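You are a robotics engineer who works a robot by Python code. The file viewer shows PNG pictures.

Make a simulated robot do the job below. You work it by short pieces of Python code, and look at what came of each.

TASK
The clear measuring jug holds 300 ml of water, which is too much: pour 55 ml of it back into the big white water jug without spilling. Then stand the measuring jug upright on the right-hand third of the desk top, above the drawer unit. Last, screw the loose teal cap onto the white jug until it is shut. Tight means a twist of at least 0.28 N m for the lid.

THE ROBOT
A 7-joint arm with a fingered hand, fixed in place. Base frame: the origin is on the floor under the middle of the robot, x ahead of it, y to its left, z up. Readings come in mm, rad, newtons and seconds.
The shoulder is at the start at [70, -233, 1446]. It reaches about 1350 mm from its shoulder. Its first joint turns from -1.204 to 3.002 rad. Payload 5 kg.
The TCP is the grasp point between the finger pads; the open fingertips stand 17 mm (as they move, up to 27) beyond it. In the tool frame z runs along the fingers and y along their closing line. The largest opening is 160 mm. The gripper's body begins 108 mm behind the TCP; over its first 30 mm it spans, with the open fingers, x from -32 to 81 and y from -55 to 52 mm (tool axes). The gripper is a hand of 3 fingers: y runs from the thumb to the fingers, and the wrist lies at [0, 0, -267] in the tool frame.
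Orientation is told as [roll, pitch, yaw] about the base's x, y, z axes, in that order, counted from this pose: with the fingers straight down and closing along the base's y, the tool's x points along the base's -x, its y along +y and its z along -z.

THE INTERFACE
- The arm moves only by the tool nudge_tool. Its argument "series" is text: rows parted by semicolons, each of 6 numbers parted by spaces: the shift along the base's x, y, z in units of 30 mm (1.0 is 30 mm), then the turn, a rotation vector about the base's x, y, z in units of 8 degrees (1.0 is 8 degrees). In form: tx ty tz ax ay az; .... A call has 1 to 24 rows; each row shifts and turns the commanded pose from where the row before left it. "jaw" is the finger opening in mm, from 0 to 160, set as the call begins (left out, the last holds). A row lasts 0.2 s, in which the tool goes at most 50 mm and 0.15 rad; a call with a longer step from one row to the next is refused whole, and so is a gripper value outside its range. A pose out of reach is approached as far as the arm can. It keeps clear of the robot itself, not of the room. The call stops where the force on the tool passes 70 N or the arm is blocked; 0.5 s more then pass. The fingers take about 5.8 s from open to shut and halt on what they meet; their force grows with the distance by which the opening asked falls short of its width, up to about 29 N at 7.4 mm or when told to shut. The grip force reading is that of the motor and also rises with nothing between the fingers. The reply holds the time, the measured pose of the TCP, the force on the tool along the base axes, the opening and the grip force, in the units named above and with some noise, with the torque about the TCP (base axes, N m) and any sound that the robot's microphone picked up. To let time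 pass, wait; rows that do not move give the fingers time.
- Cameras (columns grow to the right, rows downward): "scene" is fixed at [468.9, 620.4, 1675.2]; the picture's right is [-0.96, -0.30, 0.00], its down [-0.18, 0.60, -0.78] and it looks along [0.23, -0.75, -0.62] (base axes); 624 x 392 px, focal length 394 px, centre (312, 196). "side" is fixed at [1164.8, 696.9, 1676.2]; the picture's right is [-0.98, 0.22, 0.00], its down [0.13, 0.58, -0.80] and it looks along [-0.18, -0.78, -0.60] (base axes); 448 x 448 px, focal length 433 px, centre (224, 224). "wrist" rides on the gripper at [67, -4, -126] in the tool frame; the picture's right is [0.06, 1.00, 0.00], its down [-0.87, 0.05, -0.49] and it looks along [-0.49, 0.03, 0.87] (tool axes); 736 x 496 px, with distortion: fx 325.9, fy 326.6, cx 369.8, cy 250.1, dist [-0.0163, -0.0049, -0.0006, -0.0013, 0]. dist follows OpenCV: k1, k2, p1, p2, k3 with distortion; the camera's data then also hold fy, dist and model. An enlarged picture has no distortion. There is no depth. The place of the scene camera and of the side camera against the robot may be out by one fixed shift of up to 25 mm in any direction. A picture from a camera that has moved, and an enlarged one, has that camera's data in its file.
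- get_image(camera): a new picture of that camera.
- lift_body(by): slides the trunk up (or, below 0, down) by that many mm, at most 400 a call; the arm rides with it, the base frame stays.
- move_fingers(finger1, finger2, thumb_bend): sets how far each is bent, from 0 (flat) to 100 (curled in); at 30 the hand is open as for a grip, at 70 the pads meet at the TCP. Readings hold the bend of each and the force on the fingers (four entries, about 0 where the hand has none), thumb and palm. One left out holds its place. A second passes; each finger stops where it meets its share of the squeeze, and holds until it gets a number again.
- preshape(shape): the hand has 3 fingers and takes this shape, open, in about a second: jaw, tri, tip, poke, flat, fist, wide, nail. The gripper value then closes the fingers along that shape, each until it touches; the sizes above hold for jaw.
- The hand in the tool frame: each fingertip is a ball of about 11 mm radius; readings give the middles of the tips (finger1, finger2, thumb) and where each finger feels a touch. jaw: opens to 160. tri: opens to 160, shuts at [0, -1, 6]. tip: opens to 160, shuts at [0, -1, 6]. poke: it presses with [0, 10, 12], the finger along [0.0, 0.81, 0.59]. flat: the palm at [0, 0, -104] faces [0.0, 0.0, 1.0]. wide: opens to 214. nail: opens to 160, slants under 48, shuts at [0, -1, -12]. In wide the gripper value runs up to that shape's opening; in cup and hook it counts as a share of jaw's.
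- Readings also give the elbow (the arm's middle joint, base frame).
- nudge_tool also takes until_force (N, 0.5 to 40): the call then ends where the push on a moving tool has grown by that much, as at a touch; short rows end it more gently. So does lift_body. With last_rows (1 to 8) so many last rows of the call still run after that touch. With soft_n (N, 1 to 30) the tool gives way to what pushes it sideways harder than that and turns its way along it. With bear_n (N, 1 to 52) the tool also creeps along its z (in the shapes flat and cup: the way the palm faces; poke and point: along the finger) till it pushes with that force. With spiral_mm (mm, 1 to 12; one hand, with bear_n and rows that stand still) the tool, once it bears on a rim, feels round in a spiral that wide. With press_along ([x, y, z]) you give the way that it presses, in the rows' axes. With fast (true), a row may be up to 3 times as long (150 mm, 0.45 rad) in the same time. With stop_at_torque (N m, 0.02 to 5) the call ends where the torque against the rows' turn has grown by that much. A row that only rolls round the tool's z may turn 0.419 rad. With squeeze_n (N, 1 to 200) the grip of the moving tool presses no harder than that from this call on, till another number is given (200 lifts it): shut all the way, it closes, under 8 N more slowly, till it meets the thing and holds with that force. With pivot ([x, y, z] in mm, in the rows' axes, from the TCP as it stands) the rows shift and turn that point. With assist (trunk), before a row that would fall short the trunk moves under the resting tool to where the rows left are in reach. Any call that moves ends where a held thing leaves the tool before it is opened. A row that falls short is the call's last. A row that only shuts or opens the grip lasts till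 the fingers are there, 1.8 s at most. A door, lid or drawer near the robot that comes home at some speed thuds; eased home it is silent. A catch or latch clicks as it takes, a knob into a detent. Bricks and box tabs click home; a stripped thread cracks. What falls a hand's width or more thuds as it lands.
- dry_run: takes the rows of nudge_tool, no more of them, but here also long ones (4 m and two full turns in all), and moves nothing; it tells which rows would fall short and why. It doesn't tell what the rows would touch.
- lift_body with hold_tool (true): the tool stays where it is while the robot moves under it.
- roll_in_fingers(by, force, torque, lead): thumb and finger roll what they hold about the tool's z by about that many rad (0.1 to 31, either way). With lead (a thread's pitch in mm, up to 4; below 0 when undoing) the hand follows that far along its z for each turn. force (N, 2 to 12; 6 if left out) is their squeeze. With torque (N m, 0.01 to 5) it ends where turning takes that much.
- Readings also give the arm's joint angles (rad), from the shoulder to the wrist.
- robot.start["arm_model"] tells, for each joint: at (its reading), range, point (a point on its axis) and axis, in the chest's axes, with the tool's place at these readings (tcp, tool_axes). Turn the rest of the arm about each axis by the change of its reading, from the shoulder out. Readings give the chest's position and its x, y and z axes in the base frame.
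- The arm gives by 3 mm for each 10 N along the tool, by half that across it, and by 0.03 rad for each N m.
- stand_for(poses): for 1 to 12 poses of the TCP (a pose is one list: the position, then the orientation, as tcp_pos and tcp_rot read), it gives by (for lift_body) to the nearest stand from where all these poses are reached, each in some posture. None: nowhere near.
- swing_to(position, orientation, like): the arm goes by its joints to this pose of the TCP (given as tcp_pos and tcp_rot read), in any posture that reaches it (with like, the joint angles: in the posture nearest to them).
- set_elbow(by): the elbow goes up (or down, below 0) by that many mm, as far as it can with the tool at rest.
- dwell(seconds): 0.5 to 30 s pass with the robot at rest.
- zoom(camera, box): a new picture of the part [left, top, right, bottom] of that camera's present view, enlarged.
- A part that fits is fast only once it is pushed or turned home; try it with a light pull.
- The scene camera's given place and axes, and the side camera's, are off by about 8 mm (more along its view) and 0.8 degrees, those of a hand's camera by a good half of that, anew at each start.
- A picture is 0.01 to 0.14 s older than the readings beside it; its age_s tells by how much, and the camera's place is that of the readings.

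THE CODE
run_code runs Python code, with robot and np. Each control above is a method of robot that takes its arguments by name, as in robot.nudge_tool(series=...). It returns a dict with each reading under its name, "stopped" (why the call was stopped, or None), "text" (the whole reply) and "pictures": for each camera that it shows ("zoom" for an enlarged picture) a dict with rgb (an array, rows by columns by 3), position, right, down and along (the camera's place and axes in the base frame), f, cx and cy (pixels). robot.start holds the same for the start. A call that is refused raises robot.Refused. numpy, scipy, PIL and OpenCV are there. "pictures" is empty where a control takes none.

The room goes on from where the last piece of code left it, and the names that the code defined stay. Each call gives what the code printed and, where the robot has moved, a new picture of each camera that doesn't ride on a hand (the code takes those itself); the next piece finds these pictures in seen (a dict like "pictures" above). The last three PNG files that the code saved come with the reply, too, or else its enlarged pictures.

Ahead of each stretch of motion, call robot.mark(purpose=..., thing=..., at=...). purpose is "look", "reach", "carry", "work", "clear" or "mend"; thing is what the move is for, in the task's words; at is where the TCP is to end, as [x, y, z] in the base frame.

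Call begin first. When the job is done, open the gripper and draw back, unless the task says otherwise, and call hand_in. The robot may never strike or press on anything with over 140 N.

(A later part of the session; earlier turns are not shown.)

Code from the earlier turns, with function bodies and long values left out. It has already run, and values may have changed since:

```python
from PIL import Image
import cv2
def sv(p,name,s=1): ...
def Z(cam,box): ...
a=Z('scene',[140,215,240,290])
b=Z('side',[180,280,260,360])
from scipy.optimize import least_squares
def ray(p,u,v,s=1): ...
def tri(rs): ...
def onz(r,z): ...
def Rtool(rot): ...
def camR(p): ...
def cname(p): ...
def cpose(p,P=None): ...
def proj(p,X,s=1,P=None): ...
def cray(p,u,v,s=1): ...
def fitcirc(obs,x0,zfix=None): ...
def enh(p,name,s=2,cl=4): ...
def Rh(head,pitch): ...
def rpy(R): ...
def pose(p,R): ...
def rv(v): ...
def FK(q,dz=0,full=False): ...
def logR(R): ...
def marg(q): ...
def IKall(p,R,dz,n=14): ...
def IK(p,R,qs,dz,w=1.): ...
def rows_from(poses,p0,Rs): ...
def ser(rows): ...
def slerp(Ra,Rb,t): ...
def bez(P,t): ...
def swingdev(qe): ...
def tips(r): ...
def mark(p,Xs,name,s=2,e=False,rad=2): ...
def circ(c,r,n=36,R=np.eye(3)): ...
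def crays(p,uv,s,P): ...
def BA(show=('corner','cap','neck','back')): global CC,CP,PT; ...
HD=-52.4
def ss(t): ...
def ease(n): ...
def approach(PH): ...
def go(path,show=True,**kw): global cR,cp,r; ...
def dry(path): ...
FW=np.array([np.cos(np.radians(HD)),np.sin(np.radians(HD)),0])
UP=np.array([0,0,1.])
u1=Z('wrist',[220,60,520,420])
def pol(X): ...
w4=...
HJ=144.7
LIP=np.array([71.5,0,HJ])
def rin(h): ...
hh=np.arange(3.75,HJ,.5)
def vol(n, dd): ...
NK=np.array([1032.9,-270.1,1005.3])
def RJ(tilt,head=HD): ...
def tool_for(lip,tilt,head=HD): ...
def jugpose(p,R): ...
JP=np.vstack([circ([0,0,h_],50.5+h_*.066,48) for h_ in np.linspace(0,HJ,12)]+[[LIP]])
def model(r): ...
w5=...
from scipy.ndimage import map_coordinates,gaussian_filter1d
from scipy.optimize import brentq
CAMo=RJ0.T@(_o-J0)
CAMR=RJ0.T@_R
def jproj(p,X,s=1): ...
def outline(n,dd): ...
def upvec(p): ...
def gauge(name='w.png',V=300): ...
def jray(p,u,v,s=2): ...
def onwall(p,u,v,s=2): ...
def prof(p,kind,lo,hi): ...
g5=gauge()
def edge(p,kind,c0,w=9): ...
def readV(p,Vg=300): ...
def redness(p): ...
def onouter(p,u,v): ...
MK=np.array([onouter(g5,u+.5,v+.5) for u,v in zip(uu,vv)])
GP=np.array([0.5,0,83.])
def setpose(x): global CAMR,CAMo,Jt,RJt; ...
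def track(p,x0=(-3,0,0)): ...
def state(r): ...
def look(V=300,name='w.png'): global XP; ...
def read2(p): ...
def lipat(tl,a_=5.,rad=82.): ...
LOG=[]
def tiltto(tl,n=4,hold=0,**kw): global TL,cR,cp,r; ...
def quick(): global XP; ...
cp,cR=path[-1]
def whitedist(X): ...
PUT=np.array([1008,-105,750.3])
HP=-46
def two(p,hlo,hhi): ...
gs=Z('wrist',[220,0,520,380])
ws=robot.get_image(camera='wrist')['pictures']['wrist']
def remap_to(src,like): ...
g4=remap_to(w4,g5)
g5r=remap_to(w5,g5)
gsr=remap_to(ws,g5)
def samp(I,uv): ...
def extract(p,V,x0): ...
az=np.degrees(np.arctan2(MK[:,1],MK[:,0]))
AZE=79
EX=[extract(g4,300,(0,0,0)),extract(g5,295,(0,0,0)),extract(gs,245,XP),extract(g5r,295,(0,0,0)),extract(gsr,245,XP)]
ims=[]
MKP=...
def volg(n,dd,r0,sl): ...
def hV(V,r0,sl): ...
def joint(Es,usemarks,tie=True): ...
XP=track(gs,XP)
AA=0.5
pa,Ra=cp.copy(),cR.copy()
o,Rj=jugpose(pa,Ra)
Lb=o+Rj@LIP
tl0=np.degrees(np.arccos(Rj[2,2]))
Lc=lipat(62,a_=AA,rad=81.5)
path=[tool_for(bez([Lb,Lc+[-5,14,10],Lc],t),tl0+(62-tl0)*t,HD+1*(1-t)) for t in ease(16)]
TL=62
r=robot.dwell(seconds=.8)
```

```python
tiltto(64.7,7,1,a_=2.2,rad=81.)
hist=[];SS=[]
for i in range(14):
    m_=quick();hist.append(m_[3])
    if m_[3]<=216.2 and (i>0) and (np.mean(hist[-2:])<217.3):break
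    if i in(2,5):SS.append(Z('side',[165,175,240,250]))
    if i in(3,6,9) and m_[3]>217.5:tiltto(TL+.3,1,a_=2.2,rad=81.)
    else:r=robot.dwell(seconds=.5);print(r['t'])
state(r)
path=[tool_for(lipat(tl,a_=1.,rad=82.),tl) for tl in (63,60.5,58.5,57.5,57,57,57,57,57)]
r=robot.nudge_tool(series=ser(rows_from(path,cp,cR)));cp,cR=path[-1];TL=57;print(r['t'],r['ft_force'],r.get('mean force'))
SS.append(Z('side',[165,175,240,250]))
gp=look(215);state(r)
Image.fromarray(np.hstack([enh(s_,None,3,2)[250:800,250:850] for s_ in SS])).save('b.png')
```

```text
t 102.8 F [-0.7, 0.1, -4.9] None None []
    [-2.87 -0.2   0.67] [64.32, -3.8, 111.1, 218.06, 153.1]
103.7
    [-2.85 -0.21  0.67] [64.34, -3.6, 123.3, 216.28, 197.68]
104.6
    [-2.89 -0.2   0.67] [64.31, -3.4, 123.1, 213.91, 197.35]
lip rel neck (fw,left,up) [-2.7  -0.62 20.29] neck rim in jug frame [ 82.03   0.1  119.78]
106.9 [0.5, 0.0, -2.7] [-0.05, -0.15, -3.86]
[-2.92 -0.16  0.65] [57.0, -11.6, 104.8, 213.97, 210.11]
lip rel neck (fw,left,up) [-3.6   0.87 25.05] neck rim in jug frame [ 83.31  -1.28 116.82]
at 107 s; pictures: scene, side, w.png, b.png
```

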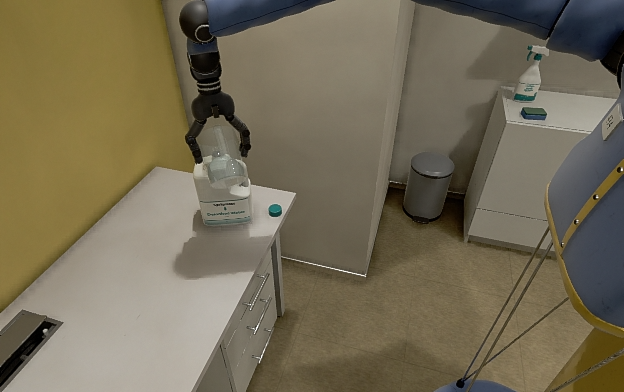

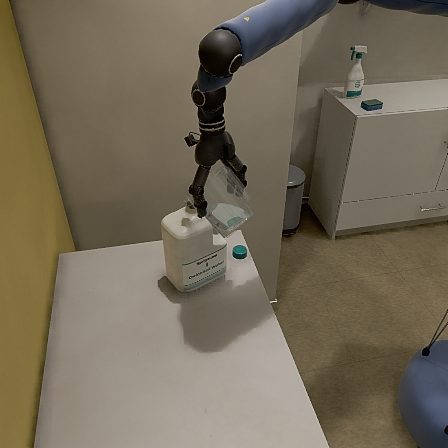

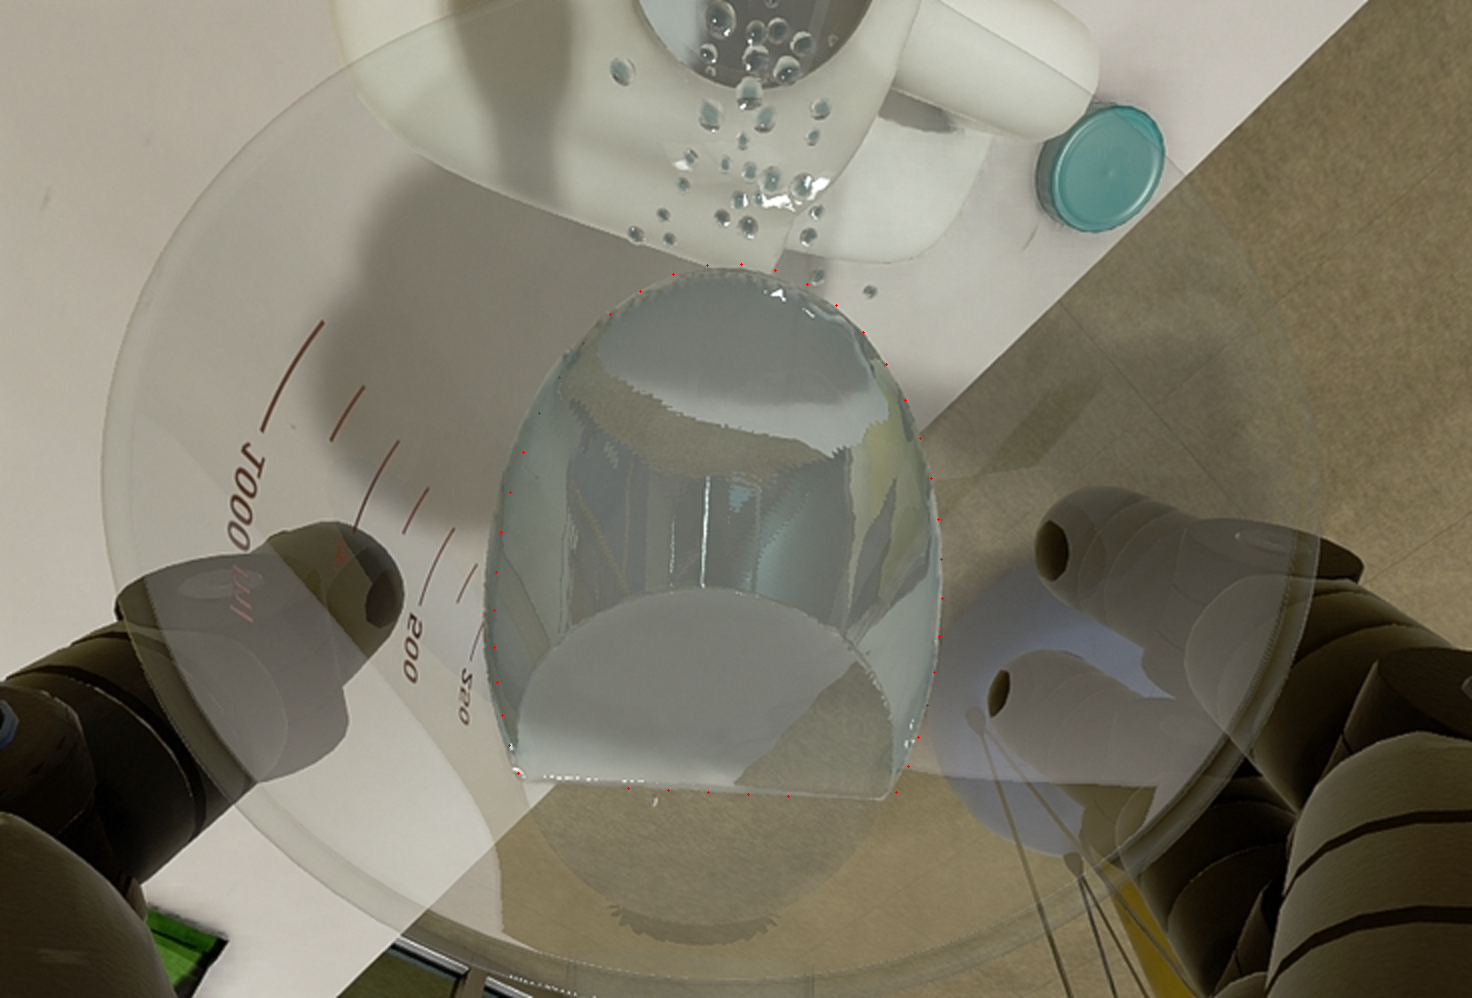

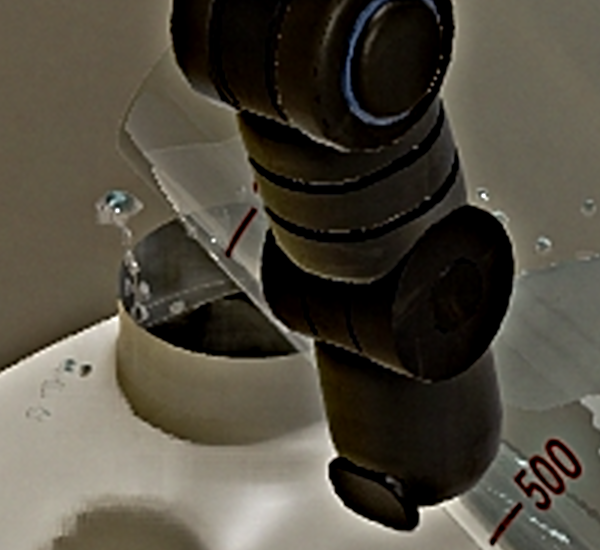

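```python
x4=track(g4,(0,0,0));print('ref',x4);XP=track(gp,XP)
o,Rj=jugpose(cp,cR);La=o+Rj@LIP;tl0=np.degrees(np.arccos(Rj[2,2]))
TE=0.8;LE=PUT+RJ(TE,HP)@LIP+[0,0,9]
path=[]
for t in ease(24):
    u=min(1,t/.93);tl=tl0+(TE-tl0)*(.5*ss(u)+.5*u)
    path.append(tool_for(bez([La,La+[0,70,50],LE+[-8,40,95],LE],t),tl,HD+(HP-HD)*t))
print([(round(whitedist(jugpose(*q)[0]+JP@jugpose(*q)[1].T)),round((jugpose(*q)[0]+JP@jugpose(*q)[1].T)[:,2].min()-750.3)) for q in path])
if min(whitedist(jugpose(*q)[0]+JP@jugpose(*q)[1].T) for q in path[3:])>10 and dry(path):
    robot.mark(purpose='carry',thing='clear measuring jug',at=(path[-1][0]-[0,0,9]).round().tolist())
    go(path)
    gu=Z('wrist',[220,0,520,380]);XP=track(gu,XP);n=upvec(gu);print(XP,'tilt',np.degrees(-n[0])-x4[0]-.5,'roll',np.degrees(n[1]),jugpose(r['tcp_pos'],Rtool(r['tcp_rot']))[0])
    sv(gu,'w.png');mark(Z('side',[170,235,270,335]),model(r),'a.png')
```

```text
ref [ 1.85 -0.47  0.19]
[(6, 220), (8, 221), (11, 222), (14, 222), (18, 221), (23, 218), (30, 213), (39, 205), (48, 194), (57, 181), (56, 167), (56, 150), (57, 134), (52, 116), (48, 99), (46, 83), (46, 67), (45, 53), (43, 40), (41, 29), (38, 20), (36, 14), (34, 10), (34, 8)]
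every row is in reach
t: 113.0
tcp_pos: [1006.0, -103.1, 846.2]
tcp_rot: [-0.001, 0.877, 2.331]
ft_force: [0.7, -1.3, -4.2]
torque: [-0.11, -0.1, 0.01]
grip_width: 98.1
grip_force: 29.0
shape: jaw
bend: [45.0, 46.0, 45.0]
finger forces: [13.8, 14.0, 0.1, 0.0, 28.0, 0.0]
fingertips: [[15.5, 60.9, 7.3], [-15.6, 58.8, 5.8], [-0.8, -66.0, 4.9]]
touch: [[15.3, 52.8, 5.3], [-13.9, 51.3, 7.7], [1.4, -56.7, 5.3]]
joint angles: [1.438, -0.037, -2.246, 0.976, -1.267, -0.581, -1.129]
elbow: [622.5, -181.0, 1350.0]
joints allow a turn about the tool's z of: [6.283, -1.92]
trunk travel left (down, up): [-836.0, 104.0]
chest position: [8.0, -3.8, 1445.1]
chest axes: [[1.0, 0.0, -0.0061], [0.0, 1.0, 0.0015], [0.0061, -0.0015, 1.0]]
err [0.89 1.69 0.81] [ 0.15  0.03 -0.18] stopped None
[-1.36 -0.59  1.26] tilt 0.08649831870764801 roll 0.13785518827088122 [1007.02 -101.19  760.82]
at 114 s; pictures: scene, side, w.png, a.png
```

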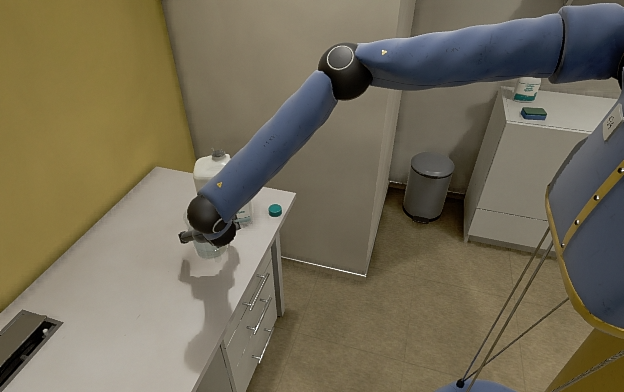

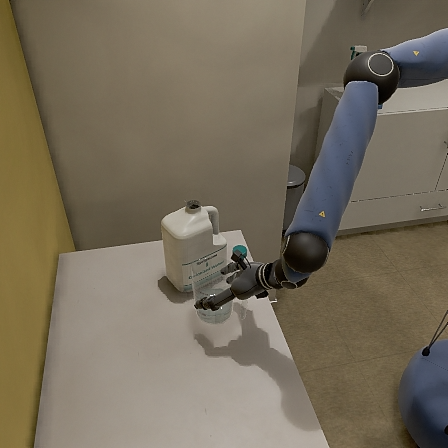

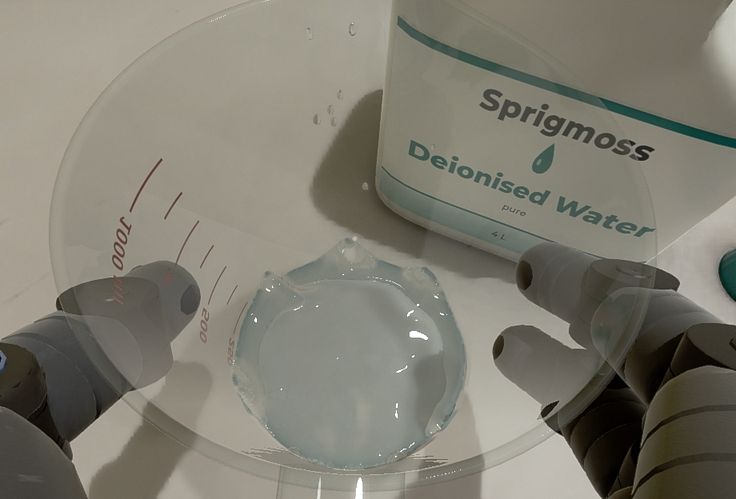

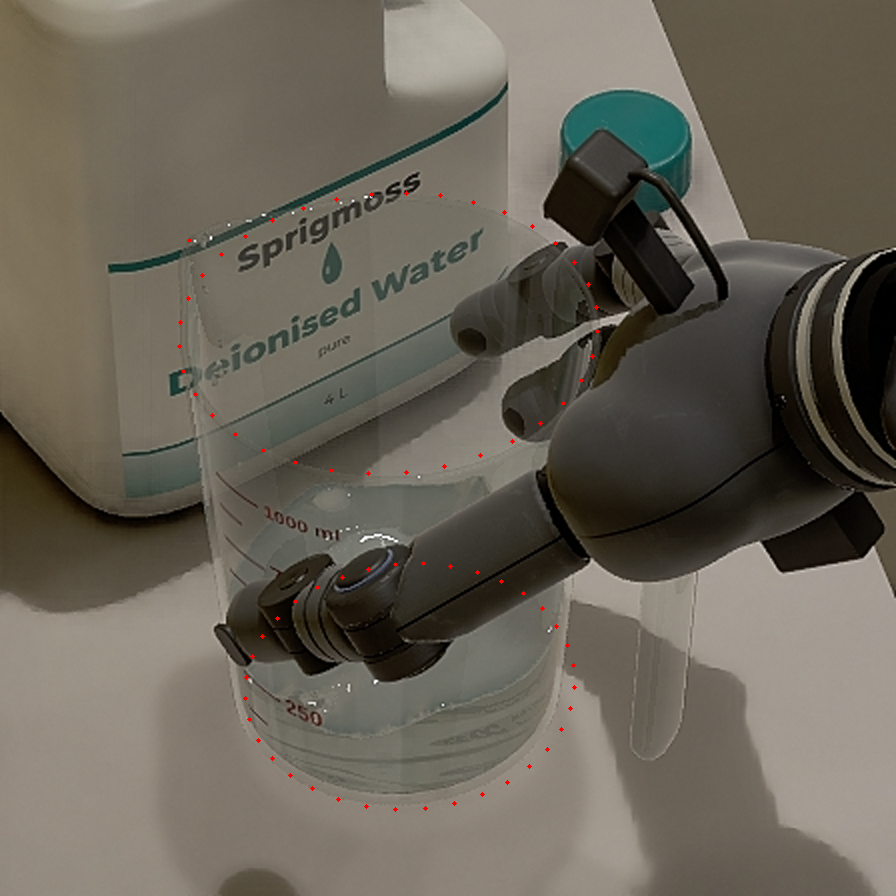

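```python
def sync():
    global cp,cR
    cp=np.array(r['tcp_pos'],float);cR=Rtool(r['tcp_rot'])
pa=cp.copy()
go([(pa-[0,0,z],cR) for z in (3,6,8,9.5,11,12.5,14,15.5)],until_force=3.0);sync()
r=robot.dwell(seconds=.5);print(r['mean force'],r['torque'],r['tcp_pos'],jugpose(r['tcp_pos'],Rtool(r['tcp_rot']))[0])
```

```text
t: 118.2
tcp_pos: [1007.8, -103.1, 837.1]
tcp_rot: [0.001, 0.877, 2.335]
ft_force: [0.0, 0.6, -2.0]
torque: [-0.02, 0.09, 0.03]
grip_width: 98.1
grip_force: 29.2
shape: jaw
bend: [45.0, 46.0, 45.0]
finger forces: [14.3, 14.3, 0.0, 0.0, 28.2, 0.0]
fingertips: [[15.5, 60.9, 7.3], [-15.6, 58.8, 5.8], [-0.8, -66.0, 4.9]]
touch: [[14.5, 53.0, 5.0], [-14.4, 51.2, 6.6], [0.7, -57.5, 5.2]]
joint angles: [1.424, -0.042, -2.251, 0.953, -1.255, -0.581, -1.14]
elbow: [620.7, -180.7, 1339.1]
joints allow a turn about the tool's z of: [6.283, -1.92]
trunk travel left (down, up): [-836.0, 104.0]
chest position: [7.8, -3.9, 1445.1]
chest axes: [[1.0, 0.0, -0.0059], [0.0, 1.0, 0.0016], [0.0059, -0.0016, 1.0]]
stopped in row 6: the force on the tool changed by as much as was asked; the commanded pose now lies on the row's line, as far along as the tool got
err [2.69 1.69 7.21] [ 0.1   0.08 -0.04] stopped stopped in row 6: the force on the tool changed by as much as was asked; the commanded pose now lies on the row's line, as far along as the tool got
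[0.44, -0.62, -1.17] [-0.02, 0.07, 0.01] [1007.8, -103.0, 837.1] [1008.74 -101.16  751.72]
at 119 s; pictures: scene, side
```

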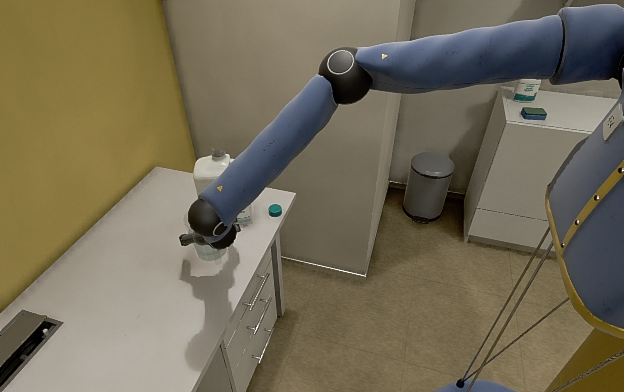

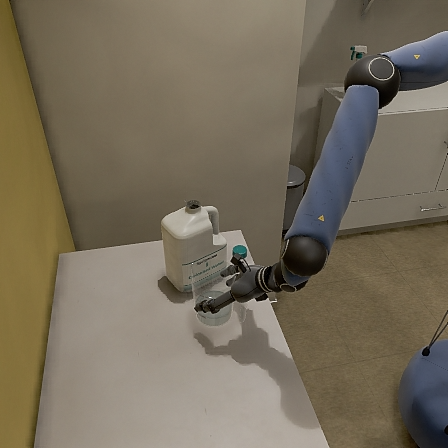

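```python
MJ=np.array([1008.7,-101.2,750.3]);FP=RJ(0,HP)[:,0]
def handpts(op):
    w_=op/2+11;P=[]
    for t in np.linspace(0,1,8):
        z=6-116*t;y=np.interp(z,[-110,-55,-20,6],[42,w_*.45+45,w_*.8+18,w_])
        P+=[[15,y,z,13],[-15,y,z,13],[0,-y,z,15]]
    P+=[[x,y,z,25] for x in(-10,10) for y in(-32,0,32) for z in(-129,-150)]+[[67,-4,-128,17],[-45,0,-112,13],[-45,0,-128,13],[0,0,-185,38],[0,0,-215,40],[0,0,-267,52]]
    return np.array(P,float)
def clear(p,R,op):
    H=handpts(op);X=p+H[:,:3]@R.T
    dw=min(whitedist(x[None])-h_ for x,h_ in zip(X,H[:,3]))
    Y=(X-MJ)@RJ(0,HP);d1=np.hypot(np.maximum(np.hypot(Y[:,0],Y[:,1])-(51+.064*np.clip(Y[:,2],0,145)),0),np.maximum(Y[:,2]-145,0))
    d2=np.linalg.norm(np.maximum(np.abs(Y-[-75,0,78])-[22,12,50],0),axis=1)
    return round(dw),round((np.minimum(d1,d2)-H[:,3]).min())
pa,Ra=cp.copy(),cR.copy();UPP=np.array([958,-92,958.]);RU=Rh(-52,56)
path=[(bez([pa,pa-18*FP+[0,0,70],pa-25*FP+[0,0,115],UPP],t),slerp(Ra,RU,t*t)) for t in ease(9)]
print([clear(p,R,145) for p,R in path])
CAP=np.array([882.5,-328.7,750.3]);RC=Rh(-125,90);AB=CAP+[-4,-2,75]
path2=[(bez([UPP,[840,-110,975],[830,-340,960],AB],t),slerp(RU,RC,min(1,t/.85))) for t in ease(16)]
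print([clear(p,R,max(80,145-5.4*(i+1))) for i,(p,R) in enumerate(path2)])
if dry(path+path2[1::2]+[(CAP+[0,0,19],RC)]):
    robot.mark(purpose='clear',thing='clear measuring jug',at=UPP.tolist())
    go([(pa,Ra)]*9+path,jaw=145)
    sg=Z('side',[175,250,255,330]);cg=Z('scene',[165,195,255,265]);enh(sg,'a.png',2,2);enh(cg,'b.png',2,2)
    gv=Z('wrist',[150,20,520,330]);sv(gv,'w.png',2)
```

```text
[(52, 6), (56, 9), (62, 7), (68, 8), (73, 21), (78, 33), (82, 40), (85, 42), (87, 43)]
[(89, 44), (95, 46), (102, 49), (108, 52), (100, 53), (75, 55), (45, 69), (12, 95), (0, 125), (16, 153), (29, 172), (38, 172), (34, 166), (30, 159), (26, 153), (24, 151)]
every row is in reach
t: 124.1
tcp_pos: [954.8, -92.5, 958.2]
tcp_rot: [-0.002, 0.597, 2.236]
ft_force: [0.3, -0.4, 0.3]
torque: [0.04, 0.0, 0.01]
grip_width: 143.5
grip_force: 0.0
shape: jaw
bend: [34.0, 34.0, 34.0]
finger forces: [0.0, 0.0, 0.0, 0.1, 0.0, 0.0]
fingertips: [[15.4, 82.8, 5.7], [-15.4, 83.1, 6.0], [-0.5, -84.1, 3.5]]
joint angles: [1.653, 0.08, -2.166, 1.25, -1.335, -0.265, -1.019]
elbow: [630.6, -248.9, 1473.5]
joints allow a turn about the tool's z of: [4.014, -2.094]
trunk travel left (down, up): [-836.0, 104.0]
chest position: [7.3, -2.9, 1446.9]
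chest axes: [[1.0, 0.0, -0.0055], [0.0, 1.0, 0.0017], [0.0055, -0.0017, 1.0]]
err [-3.2 -0.5  0.2] [-0.1  -0.2   0.18] stopped None
at 124 s; pictures: scene, side, a.png, b.png, w.png
```

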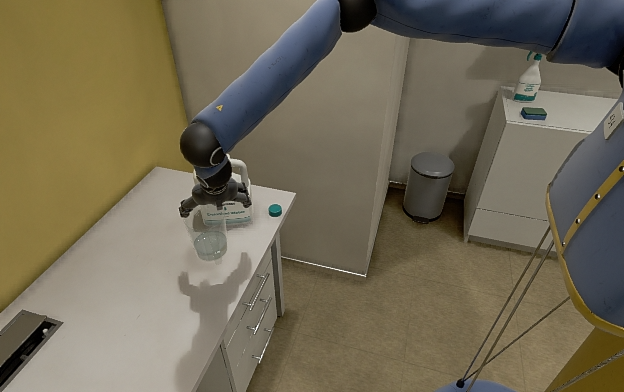

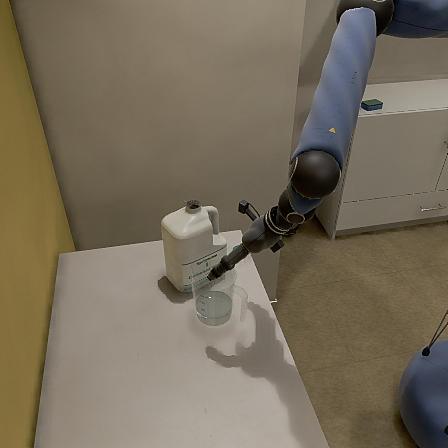

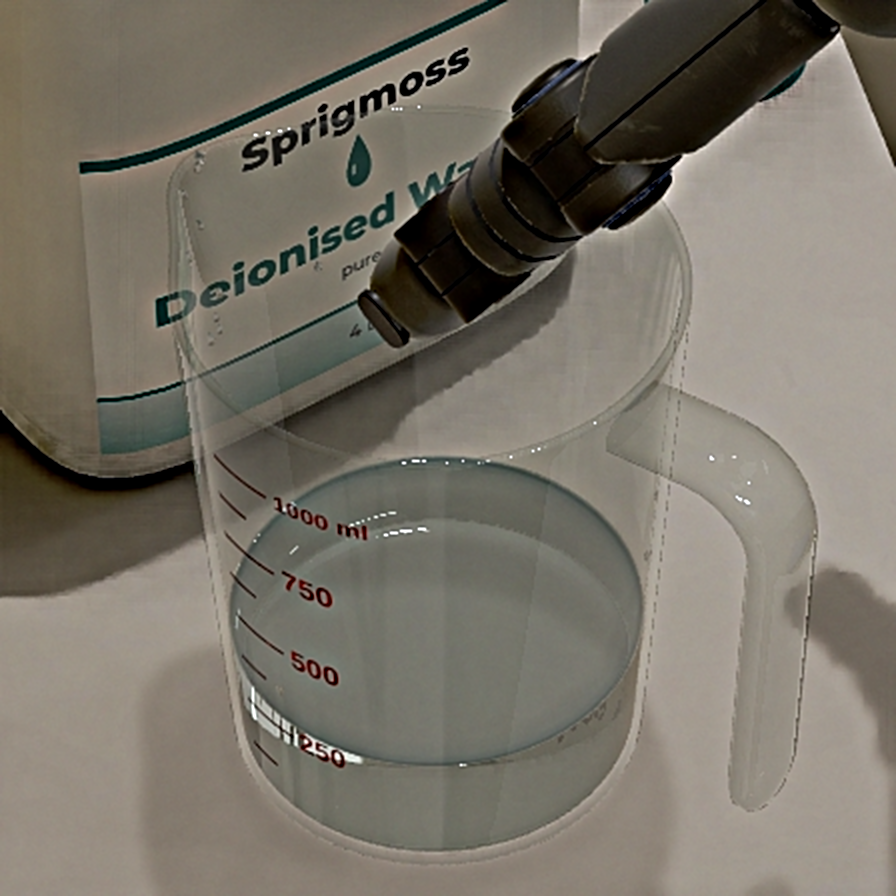

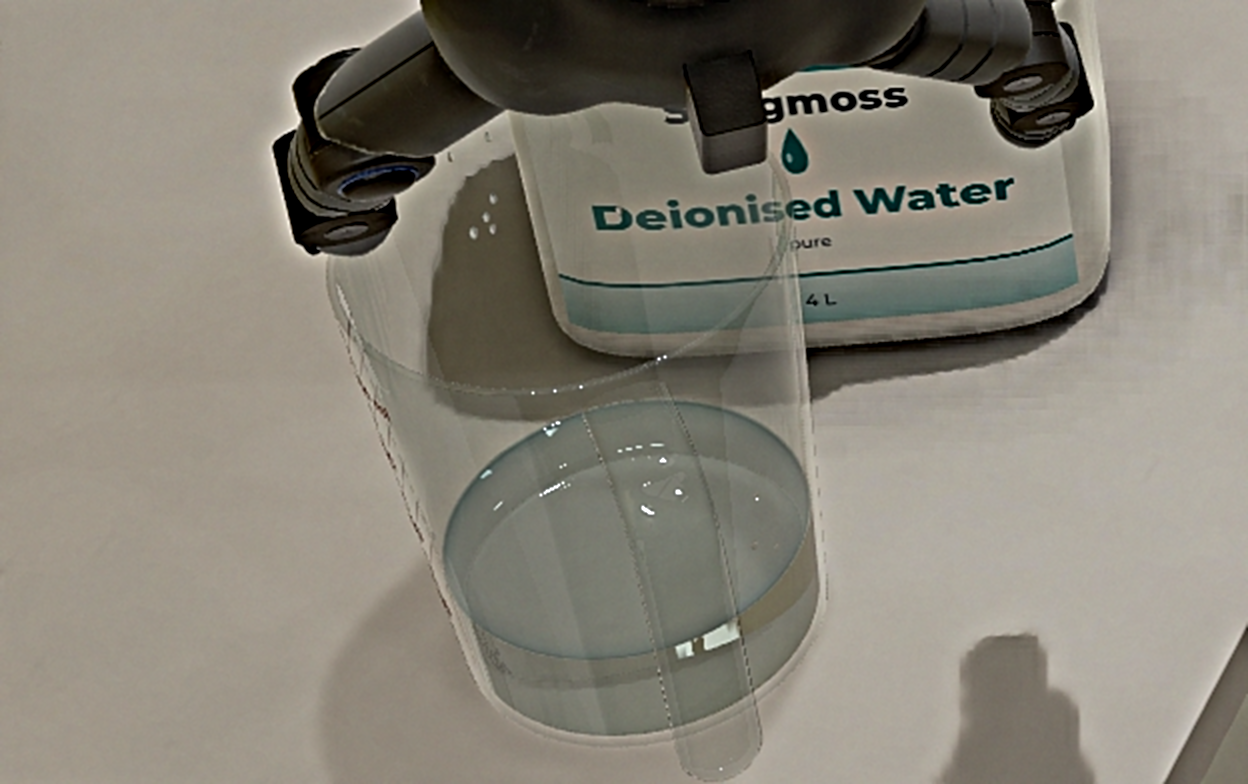

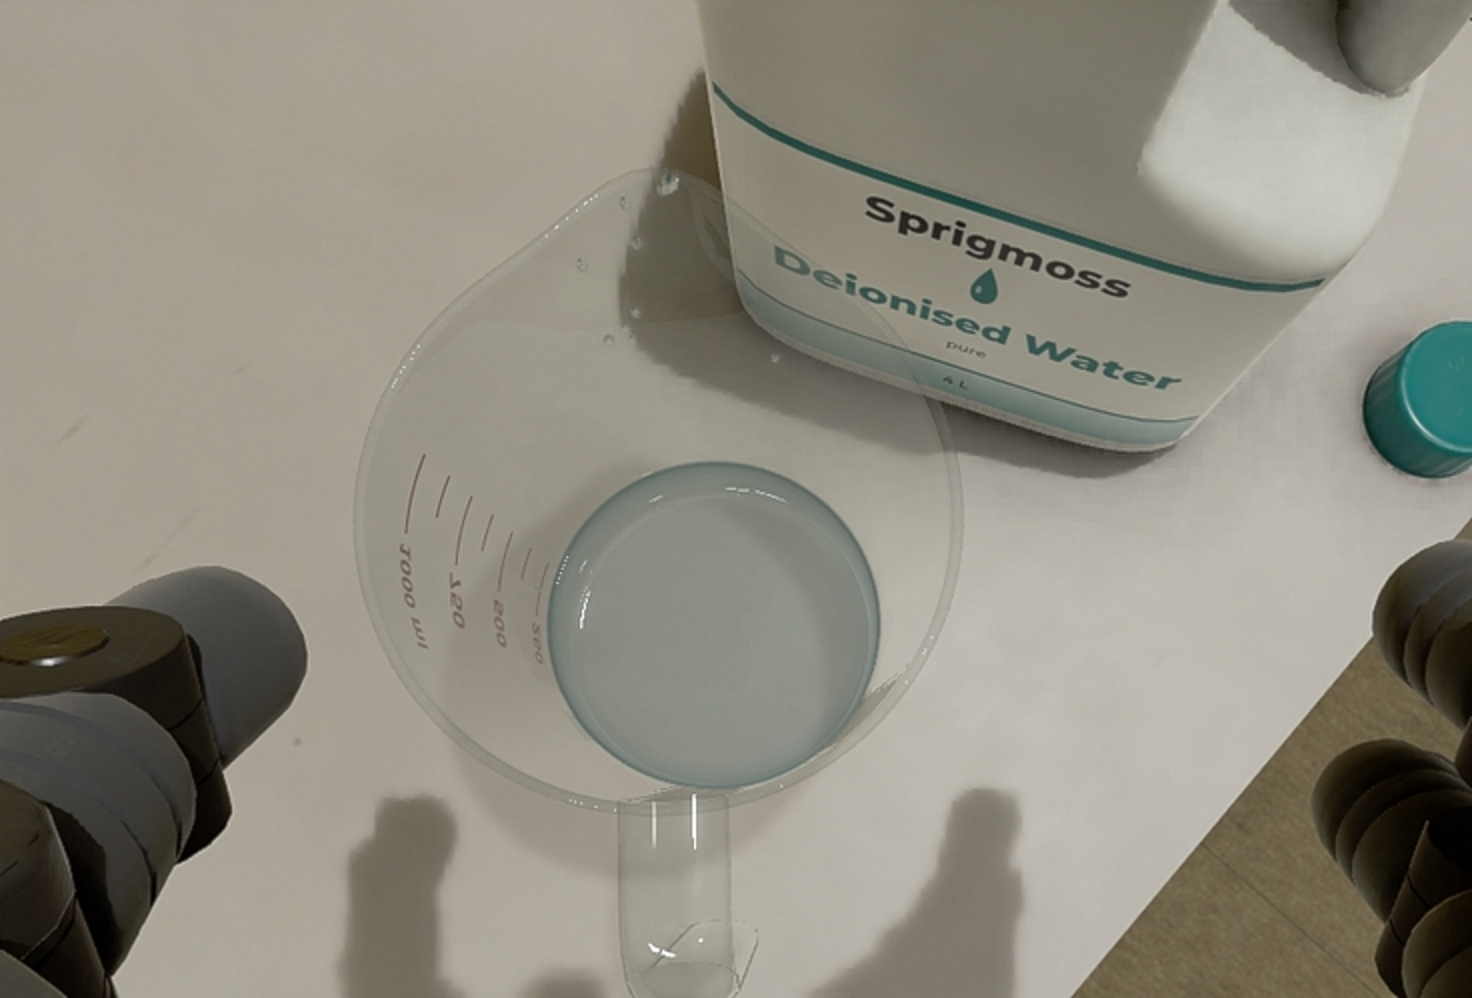

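```python
def waterz(p,c0,z0,r_):
    th=np.radians(np.arange(0,360,4.));I=p['rgb'].astype(float);c=np.r_[c0,z0]
    for it in range(2):
        s_=np.arange(-3,3,.05);X=c+np.stack([np.outer(np.cos(th),r_+s_),np.outer(np.sin(th),r_+s_),np.zeros((len(th),len(s_)))],-1);S=proj(p,X)
        Rr=np.log(samp(I[...,0],S));Bb=np.log(samp(I[...,2],S));j=np.gradient(gaussian_filter1d(2*Rr-Bb,5,axis=1),axis=1).argmax(1);Y=X[np.arange(len(th)),j]
        so=least_squares(lambda x:(np.linalg.norm(Y[:,:2]-x[:2],axis=1)-x[2])/.3,np.r_[c[:2],r_],loss='cauchy');c=np.r_[so.x[:2],z0]
    o=cpose(p)[0];return o,(c-o)/np.linalg.norm(c-o)
A0=tri([waterz(p,[1026.9,-4.7],793,50.5) for p in(a,b,u1)]);A1=tri([waterz(p,MJ[:2],786,50.1) for p in(cg,sg,gv)])
print(A0,A1,'poured',(A0[0][2]-A1[0][2])*np.pi*50.35**2/1000)
path2=[(bez([UPP,[800,-95,975],[790,-345,940],AB],t),slerp(RU,RC,min(1,t/.8))) for t in ease(16)]
cl=[clear(p,R,max(80,145-5.*(i))) for i,(p,R) in enumerate(path2)];print(cl,clear(CAP+[0,0,19],RC,75),np.abs(rows_from(path2,cp,cR)).max(0))
if np.min(cl)>18 and dry(path2+[(CAP+[0,0,19],RC)]):
    robot.mark(purpose='reach',thing='teal cap',at=(CAP+[0,0,19]).round().tolist())
    path2=[(bez([UPP,[800,-95,975],[790,-345,940],AB],t),slerp(RU,RC,min(1,t/.8))) for t in ease(19)]
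    go(path2,jaw=72)
    h1=Z('wrist',[250,110,490,290]);mark(h1,np.vstack([circ(CAP,23.5,24),circ(CAP+[0,0,21.5],23,24)]),'w.png')
    h2=Z('scene',[235,160,315,230]);mark(h2,np.vstack([circ(CAP,23.5,24),tips(r)]),'a.png')
```

```text
(array([1027.24,   -4.75,  793.39]), [0.2, 0.2, 0.2]) (array([1010.98, -103.67,  786.67]), [0.1, 0.1, 0.1]) poured 53.51223772364117
[(90, 44), (99, 46), (110, 49), (124, 51), (112, 52), (88, 58), (58, 78), (29, 107), (25, 138), (41, 167), (52, 182), (53, 178), (43, 170), (34, 161), (27, 154), (24, 151)] (20, 142) [0.78 1.13 0.64 0.53 0.01 1.03]
every row is in reach
t: 128.4
tcp_pos: [876.5, -332.6, 825.1]
tcp_rot: [0.003, 0.0, 0.965]
ft_force: [0.0, 0.1, -0.3]
torque: [0.05, 0.0, -0.01]
grip_width: 71.2
grip_force: 0.1
shape: jaw
bend: [52.0, 52.0, 52.0]
finger forces: [0.1, 0.1, 0.1, 0.0, 0.0, 0.1]
fingertips: [[14.7, 45.9, 6.8], [-14.5, 46.2, 6.6], [0.6, -48.2, 4.3]]
joint angles: [1.487, 0.604, -2.016, 1.274, -1.08, 0.066, -0.262]
elbow: [547.9, -523.2, 1387.4]
joints allow a turn about the tool's z of: [3.491, -2.967]
trunk travel left (down, up): [-836.0, 104.0]
chest position: [6.8, -6.4, 1445.8]
chest axes: [[1.0, -0.0001, -0.0053], [0.0001, 1.0, 0.0041], [0.0053, -0.0042, 1.0]]
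err [-2.  -1.9 -0.2] [0.1  0.14 0.29] stopped None
at 128 s; pictures: scene, side, w.png, a.png
```

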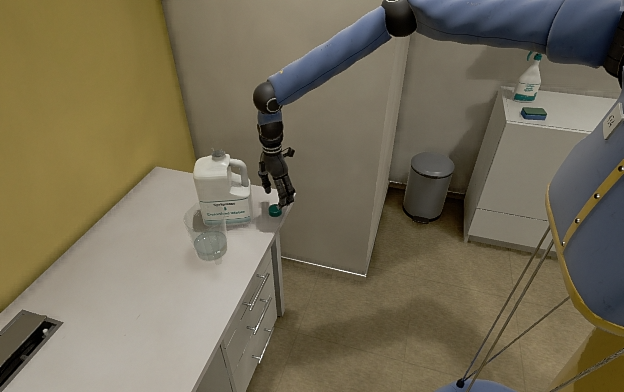

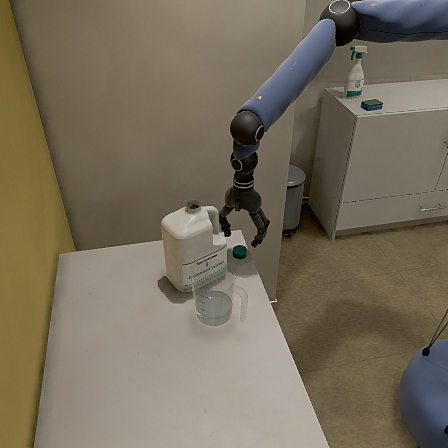

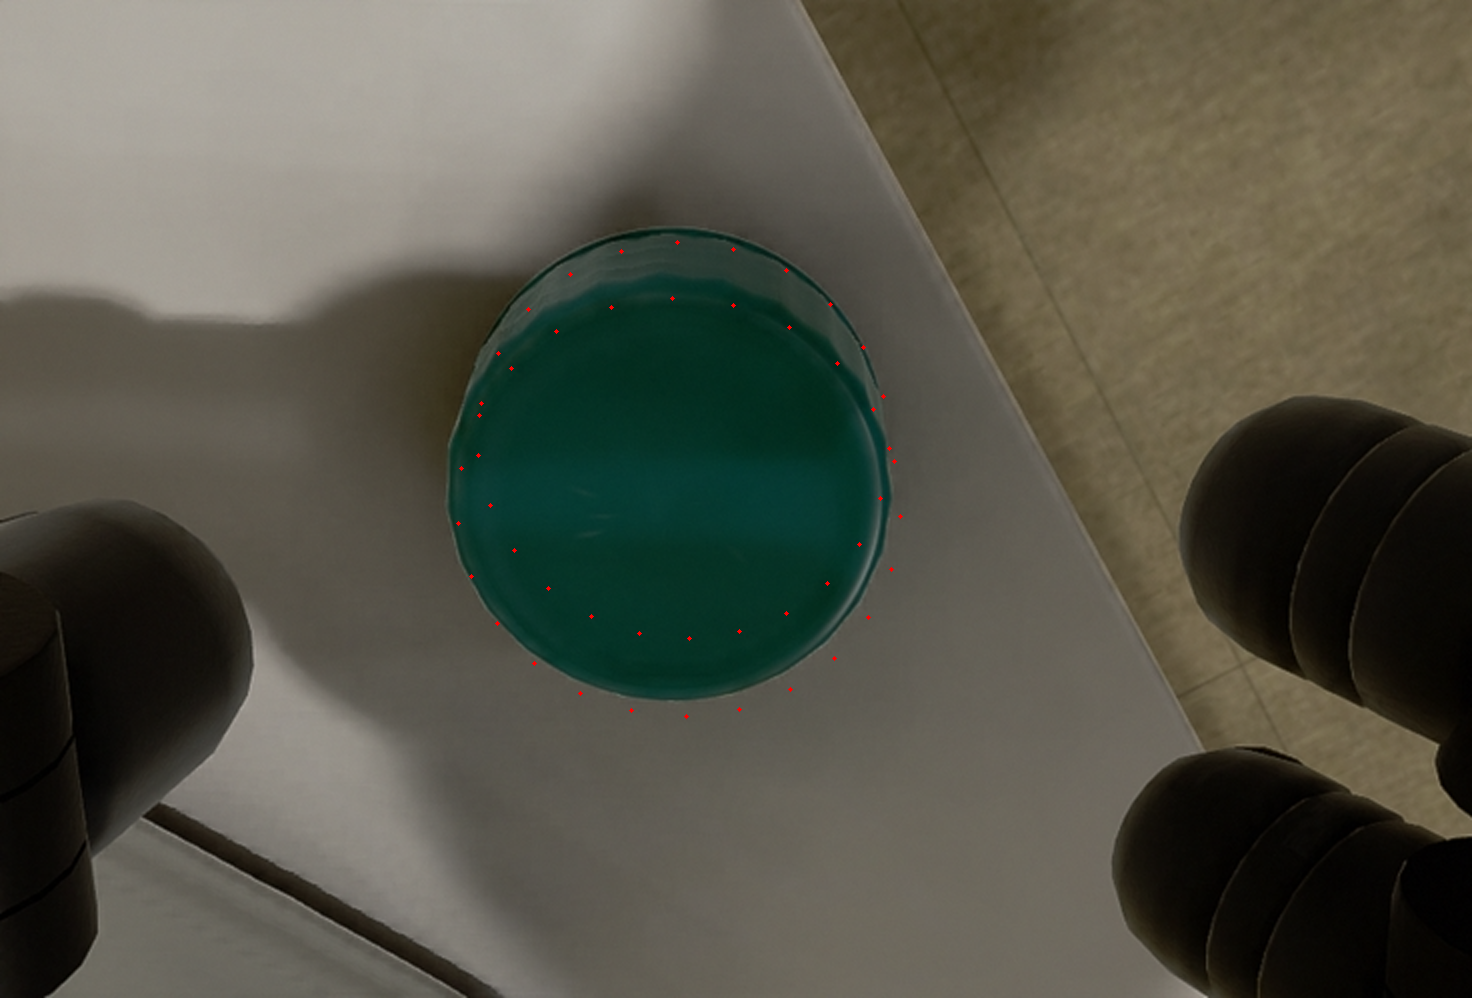

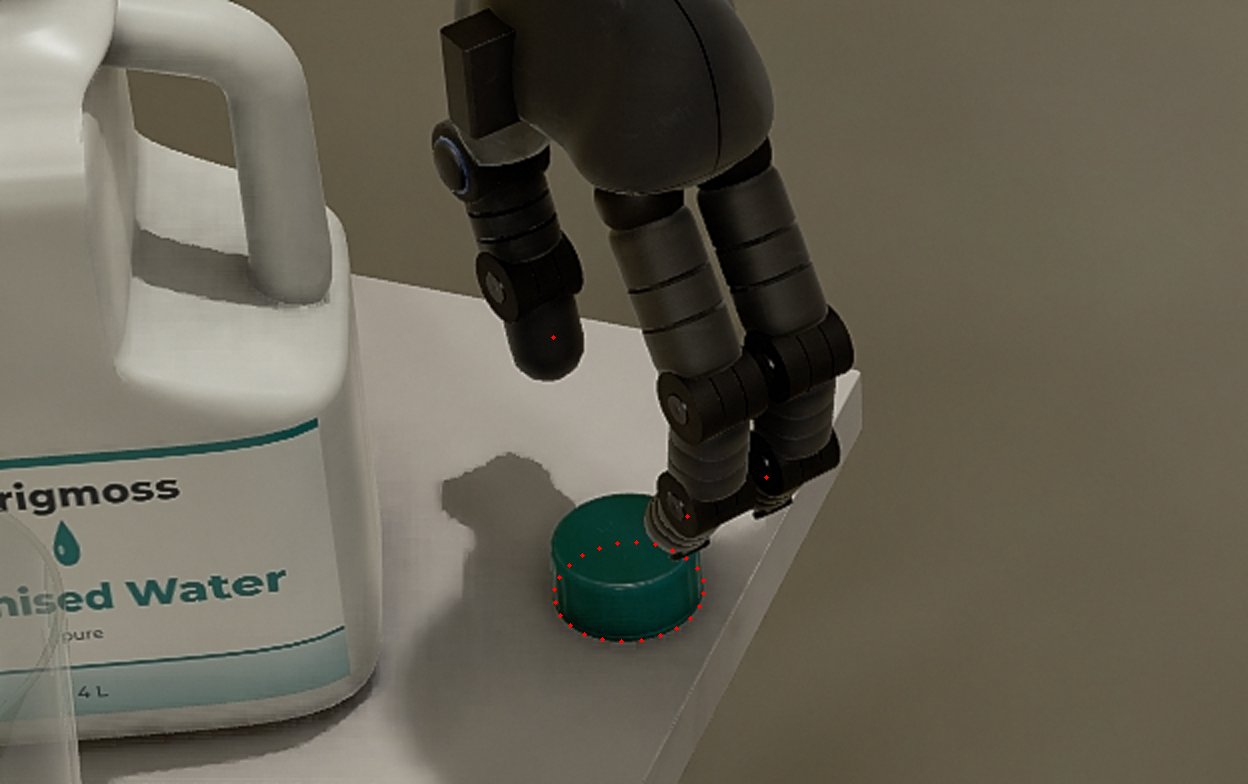

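```python
cb_=fitcirc([(h1,2,[(483,345),(530,279),(600,238),(675,226),(750,240),(820,291),(868,355)])],[882,-329,750.3,23.5],750.3)
ct_=fitcirc([(h1,2,[(446,480),(462,565),(520,645),(590,687),(675,701),(760,685),(835,635),(880,560),(892,485)])],[882,-329,770.5,23.5],770.5);print(cb_,ct_)
CAPw=np.r_[.8*ct_[0][:2]+.2*CAP[:2],750.3]
GC=CAPw+[0,0,19.8]-.8*RC[:,1];pa=cp.copy()
go([(bez([pa,GC+[0,0,30],GC],t),RC) for t in ease(7)],jaw=62)
h3=Z('wrist',[250,130,490,330]);mark(h3,np.vstack([circ(CAPw,23.5,24),circ(CAPw+[0,0,20.5],23.3,24)]),'w.png')
print(Rtool(r['tcp_rot']).T@(CAPw-r['tcp_pos']))
```

```text
(array([ 882.64, -330.59,  750.3 ,   23.67]), np.float64(0.1420584785533123)) (array([ 882.69, -330.37,  770.5 ,   23.22]), np.float64(0.04748610988854466))
t: 130.0
tcp_pos: [881.9, -332.2, 771.5]
tcp_rot: [0.003, 0.0, 0.965]
ft_force: [0.3, -0.3, 0.5]
torque: [-0.02, 0.01, -0.01]
grip_width: 60.6
grip_force: 0.1
shape: jaw
bend: [55.0, 55.0, 55.0]
finger forces: [0.0, 0.0, 0.0, 0.0, 0.0, 0.0]
fingertips: [[15.0, 40.8, 6.9], [-15.2, 40.8, 6.4], [0.0, -41.8, 4.9]]
joint angles: [1.414, 0.562, -2.019, 1.178, -1.03, 0.066, -0.3]
elbow: [552.7, -503.6, 1355.4]
joints allow a turn about the tool's z of: [3.665, -2.967]
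trunk travel left (down, up): [-836.0, 104.0]
chest position: [7.0, -6.3, 1445.8]
chest axes: [[1.0, 0.0, -0.0054], [0.0, 1.0, 0.0041], [0.0054, -0.0041, 1.0]]
err [-1.41 -1.71  1.4 ] [0.1  0.14 0.29] stopped None
[-2.21  0.55 21.2 ]
at 130 s; pictures: scene, side, w.png
```

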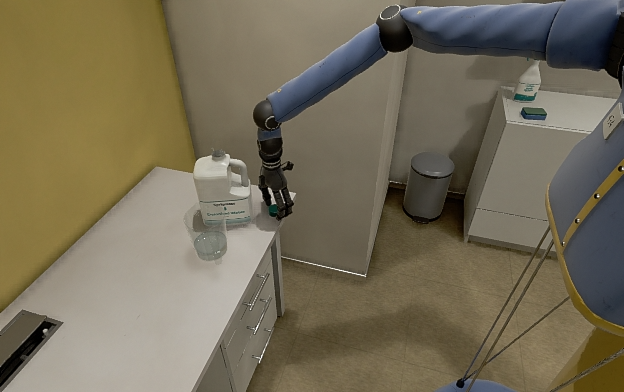

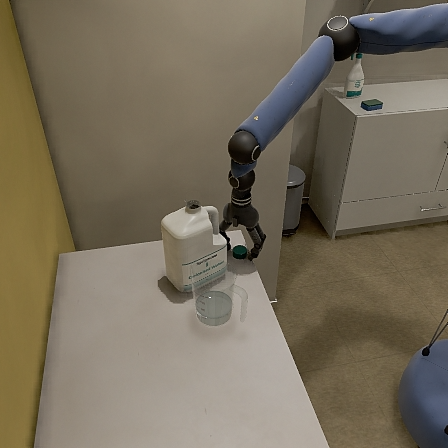

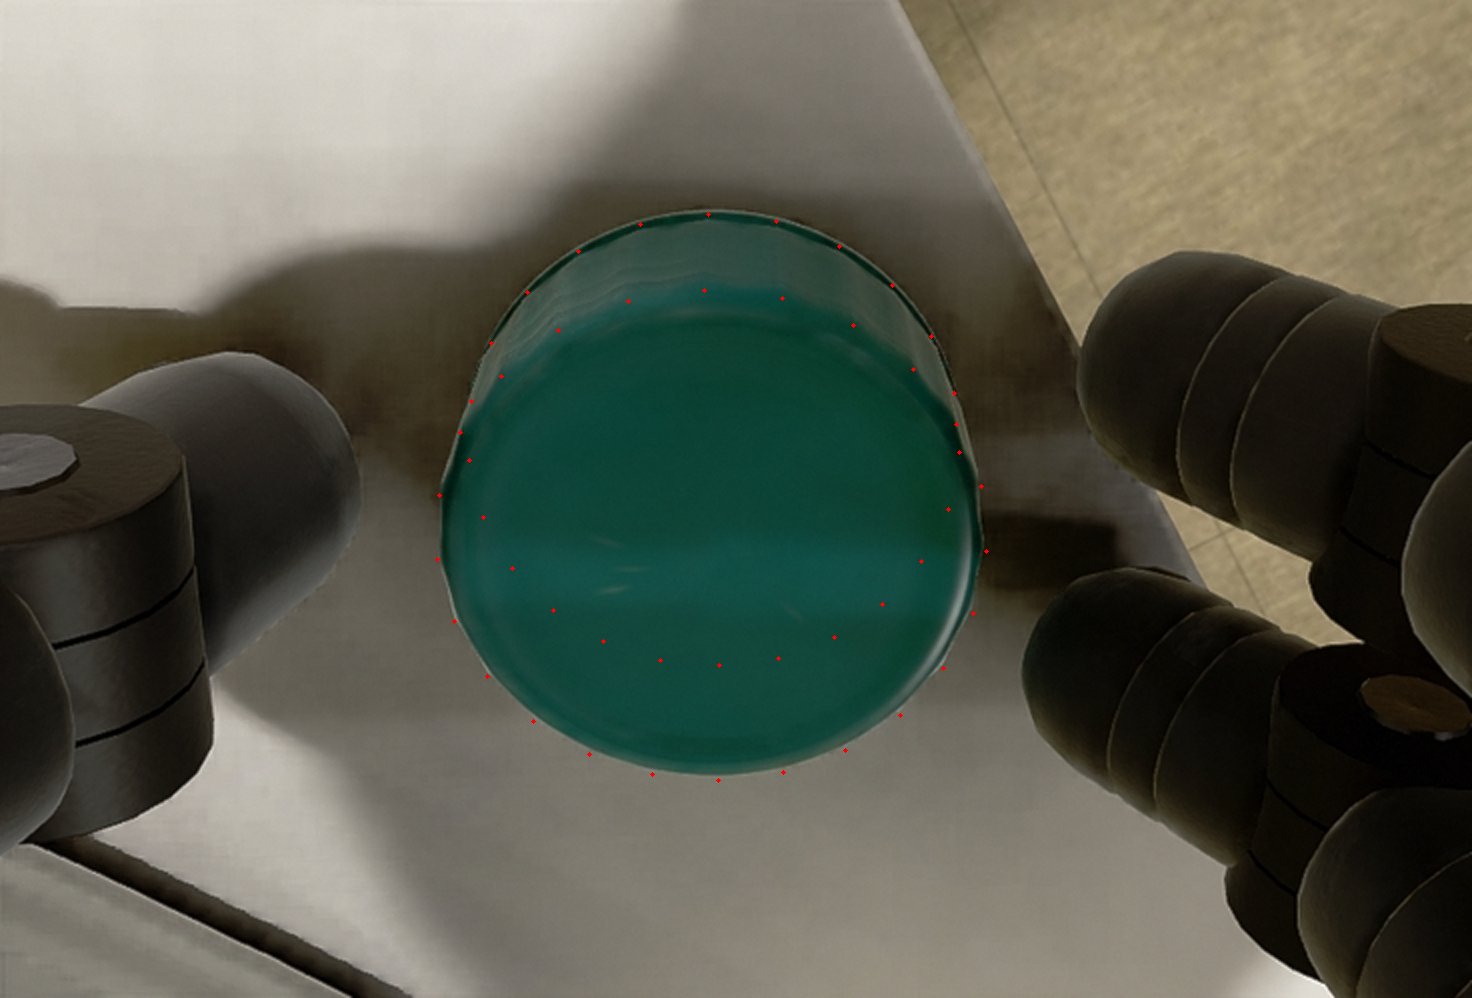

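```python
pb=cp-1.8*RC[:,0]-[0,0,1.8]
go([(pb,RC)]*7,jaw=0,squeeze_n=24);rc_=r
h4=Z('wrist',[250,130,490,330]);mark(h4,np.vstack([circ(CAPw,23.5,24),circ(CAPw+[0,0,20.5],23.3,24)]),'w.png')
h5=Z('scene',[240,175,315,230]);mark(h5,np.vstack([circ(CAP,23.5,24),tips(r)]),'a.png')
h6=Z('side',[205,215,280,290]);mark(h6,np.vstack([circ(CAP,23.5,24),tips(r)]),'b.png')
print(Rtool(r['tcp_rot']).T@(CAPw-r['tcp_pos']))
```

```text
t: 131.6
tcp_pos: [883.0, -330.2, 768.5]
tcp_rot: [0.003, 0.0, 0.965]
ft_force: [-0.2, 0.4, 0.6]
mean force: [-0.49, 0.38, 2.03]
torque: [0.04, 0.04, 0.01]
grip_width: 38.8
grip_force: 23.9
shape: jaw
bend: [61.0, 61.0, 60.0]
finger forces: [10.9, 11.5, 0.0, 0.0, 21.4, 0.0]
fingertips: [[15.1, 29.4, 6.4], [-14.8, 28.8, 6.2], [-0.5, -30.4, 4.4]]
touch: [[10.4, 23.0, 6.9], [-11.4, 21.9, 6.7], [1.4, -22.0, 4.0]]
joint angles: [1.412, 0.56, -2.019, 1.175, -1.028, 0.066, -0.3]
elbow: [556.6, -503.0, 1350.3]
joints allow a turn about the tool's z of: [3.665, -2.967]
trunk travel left (down, up): [-836.0, 104.0]
chest position: [6.7, -6.2, 1445.8]
chest axes: [[1.0, 0.0, -0.0053], [0.0, 1.0, 0.004], [0.0053, -0.004, 1.0]]
err [-1.34 -1.18  0.2 ] [0.1  0.14 0.29] stopped None
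[ 0.06  0.32 18.2 ]
at 132 s; pictures: scene, side, w.png, a.png, b.png
```

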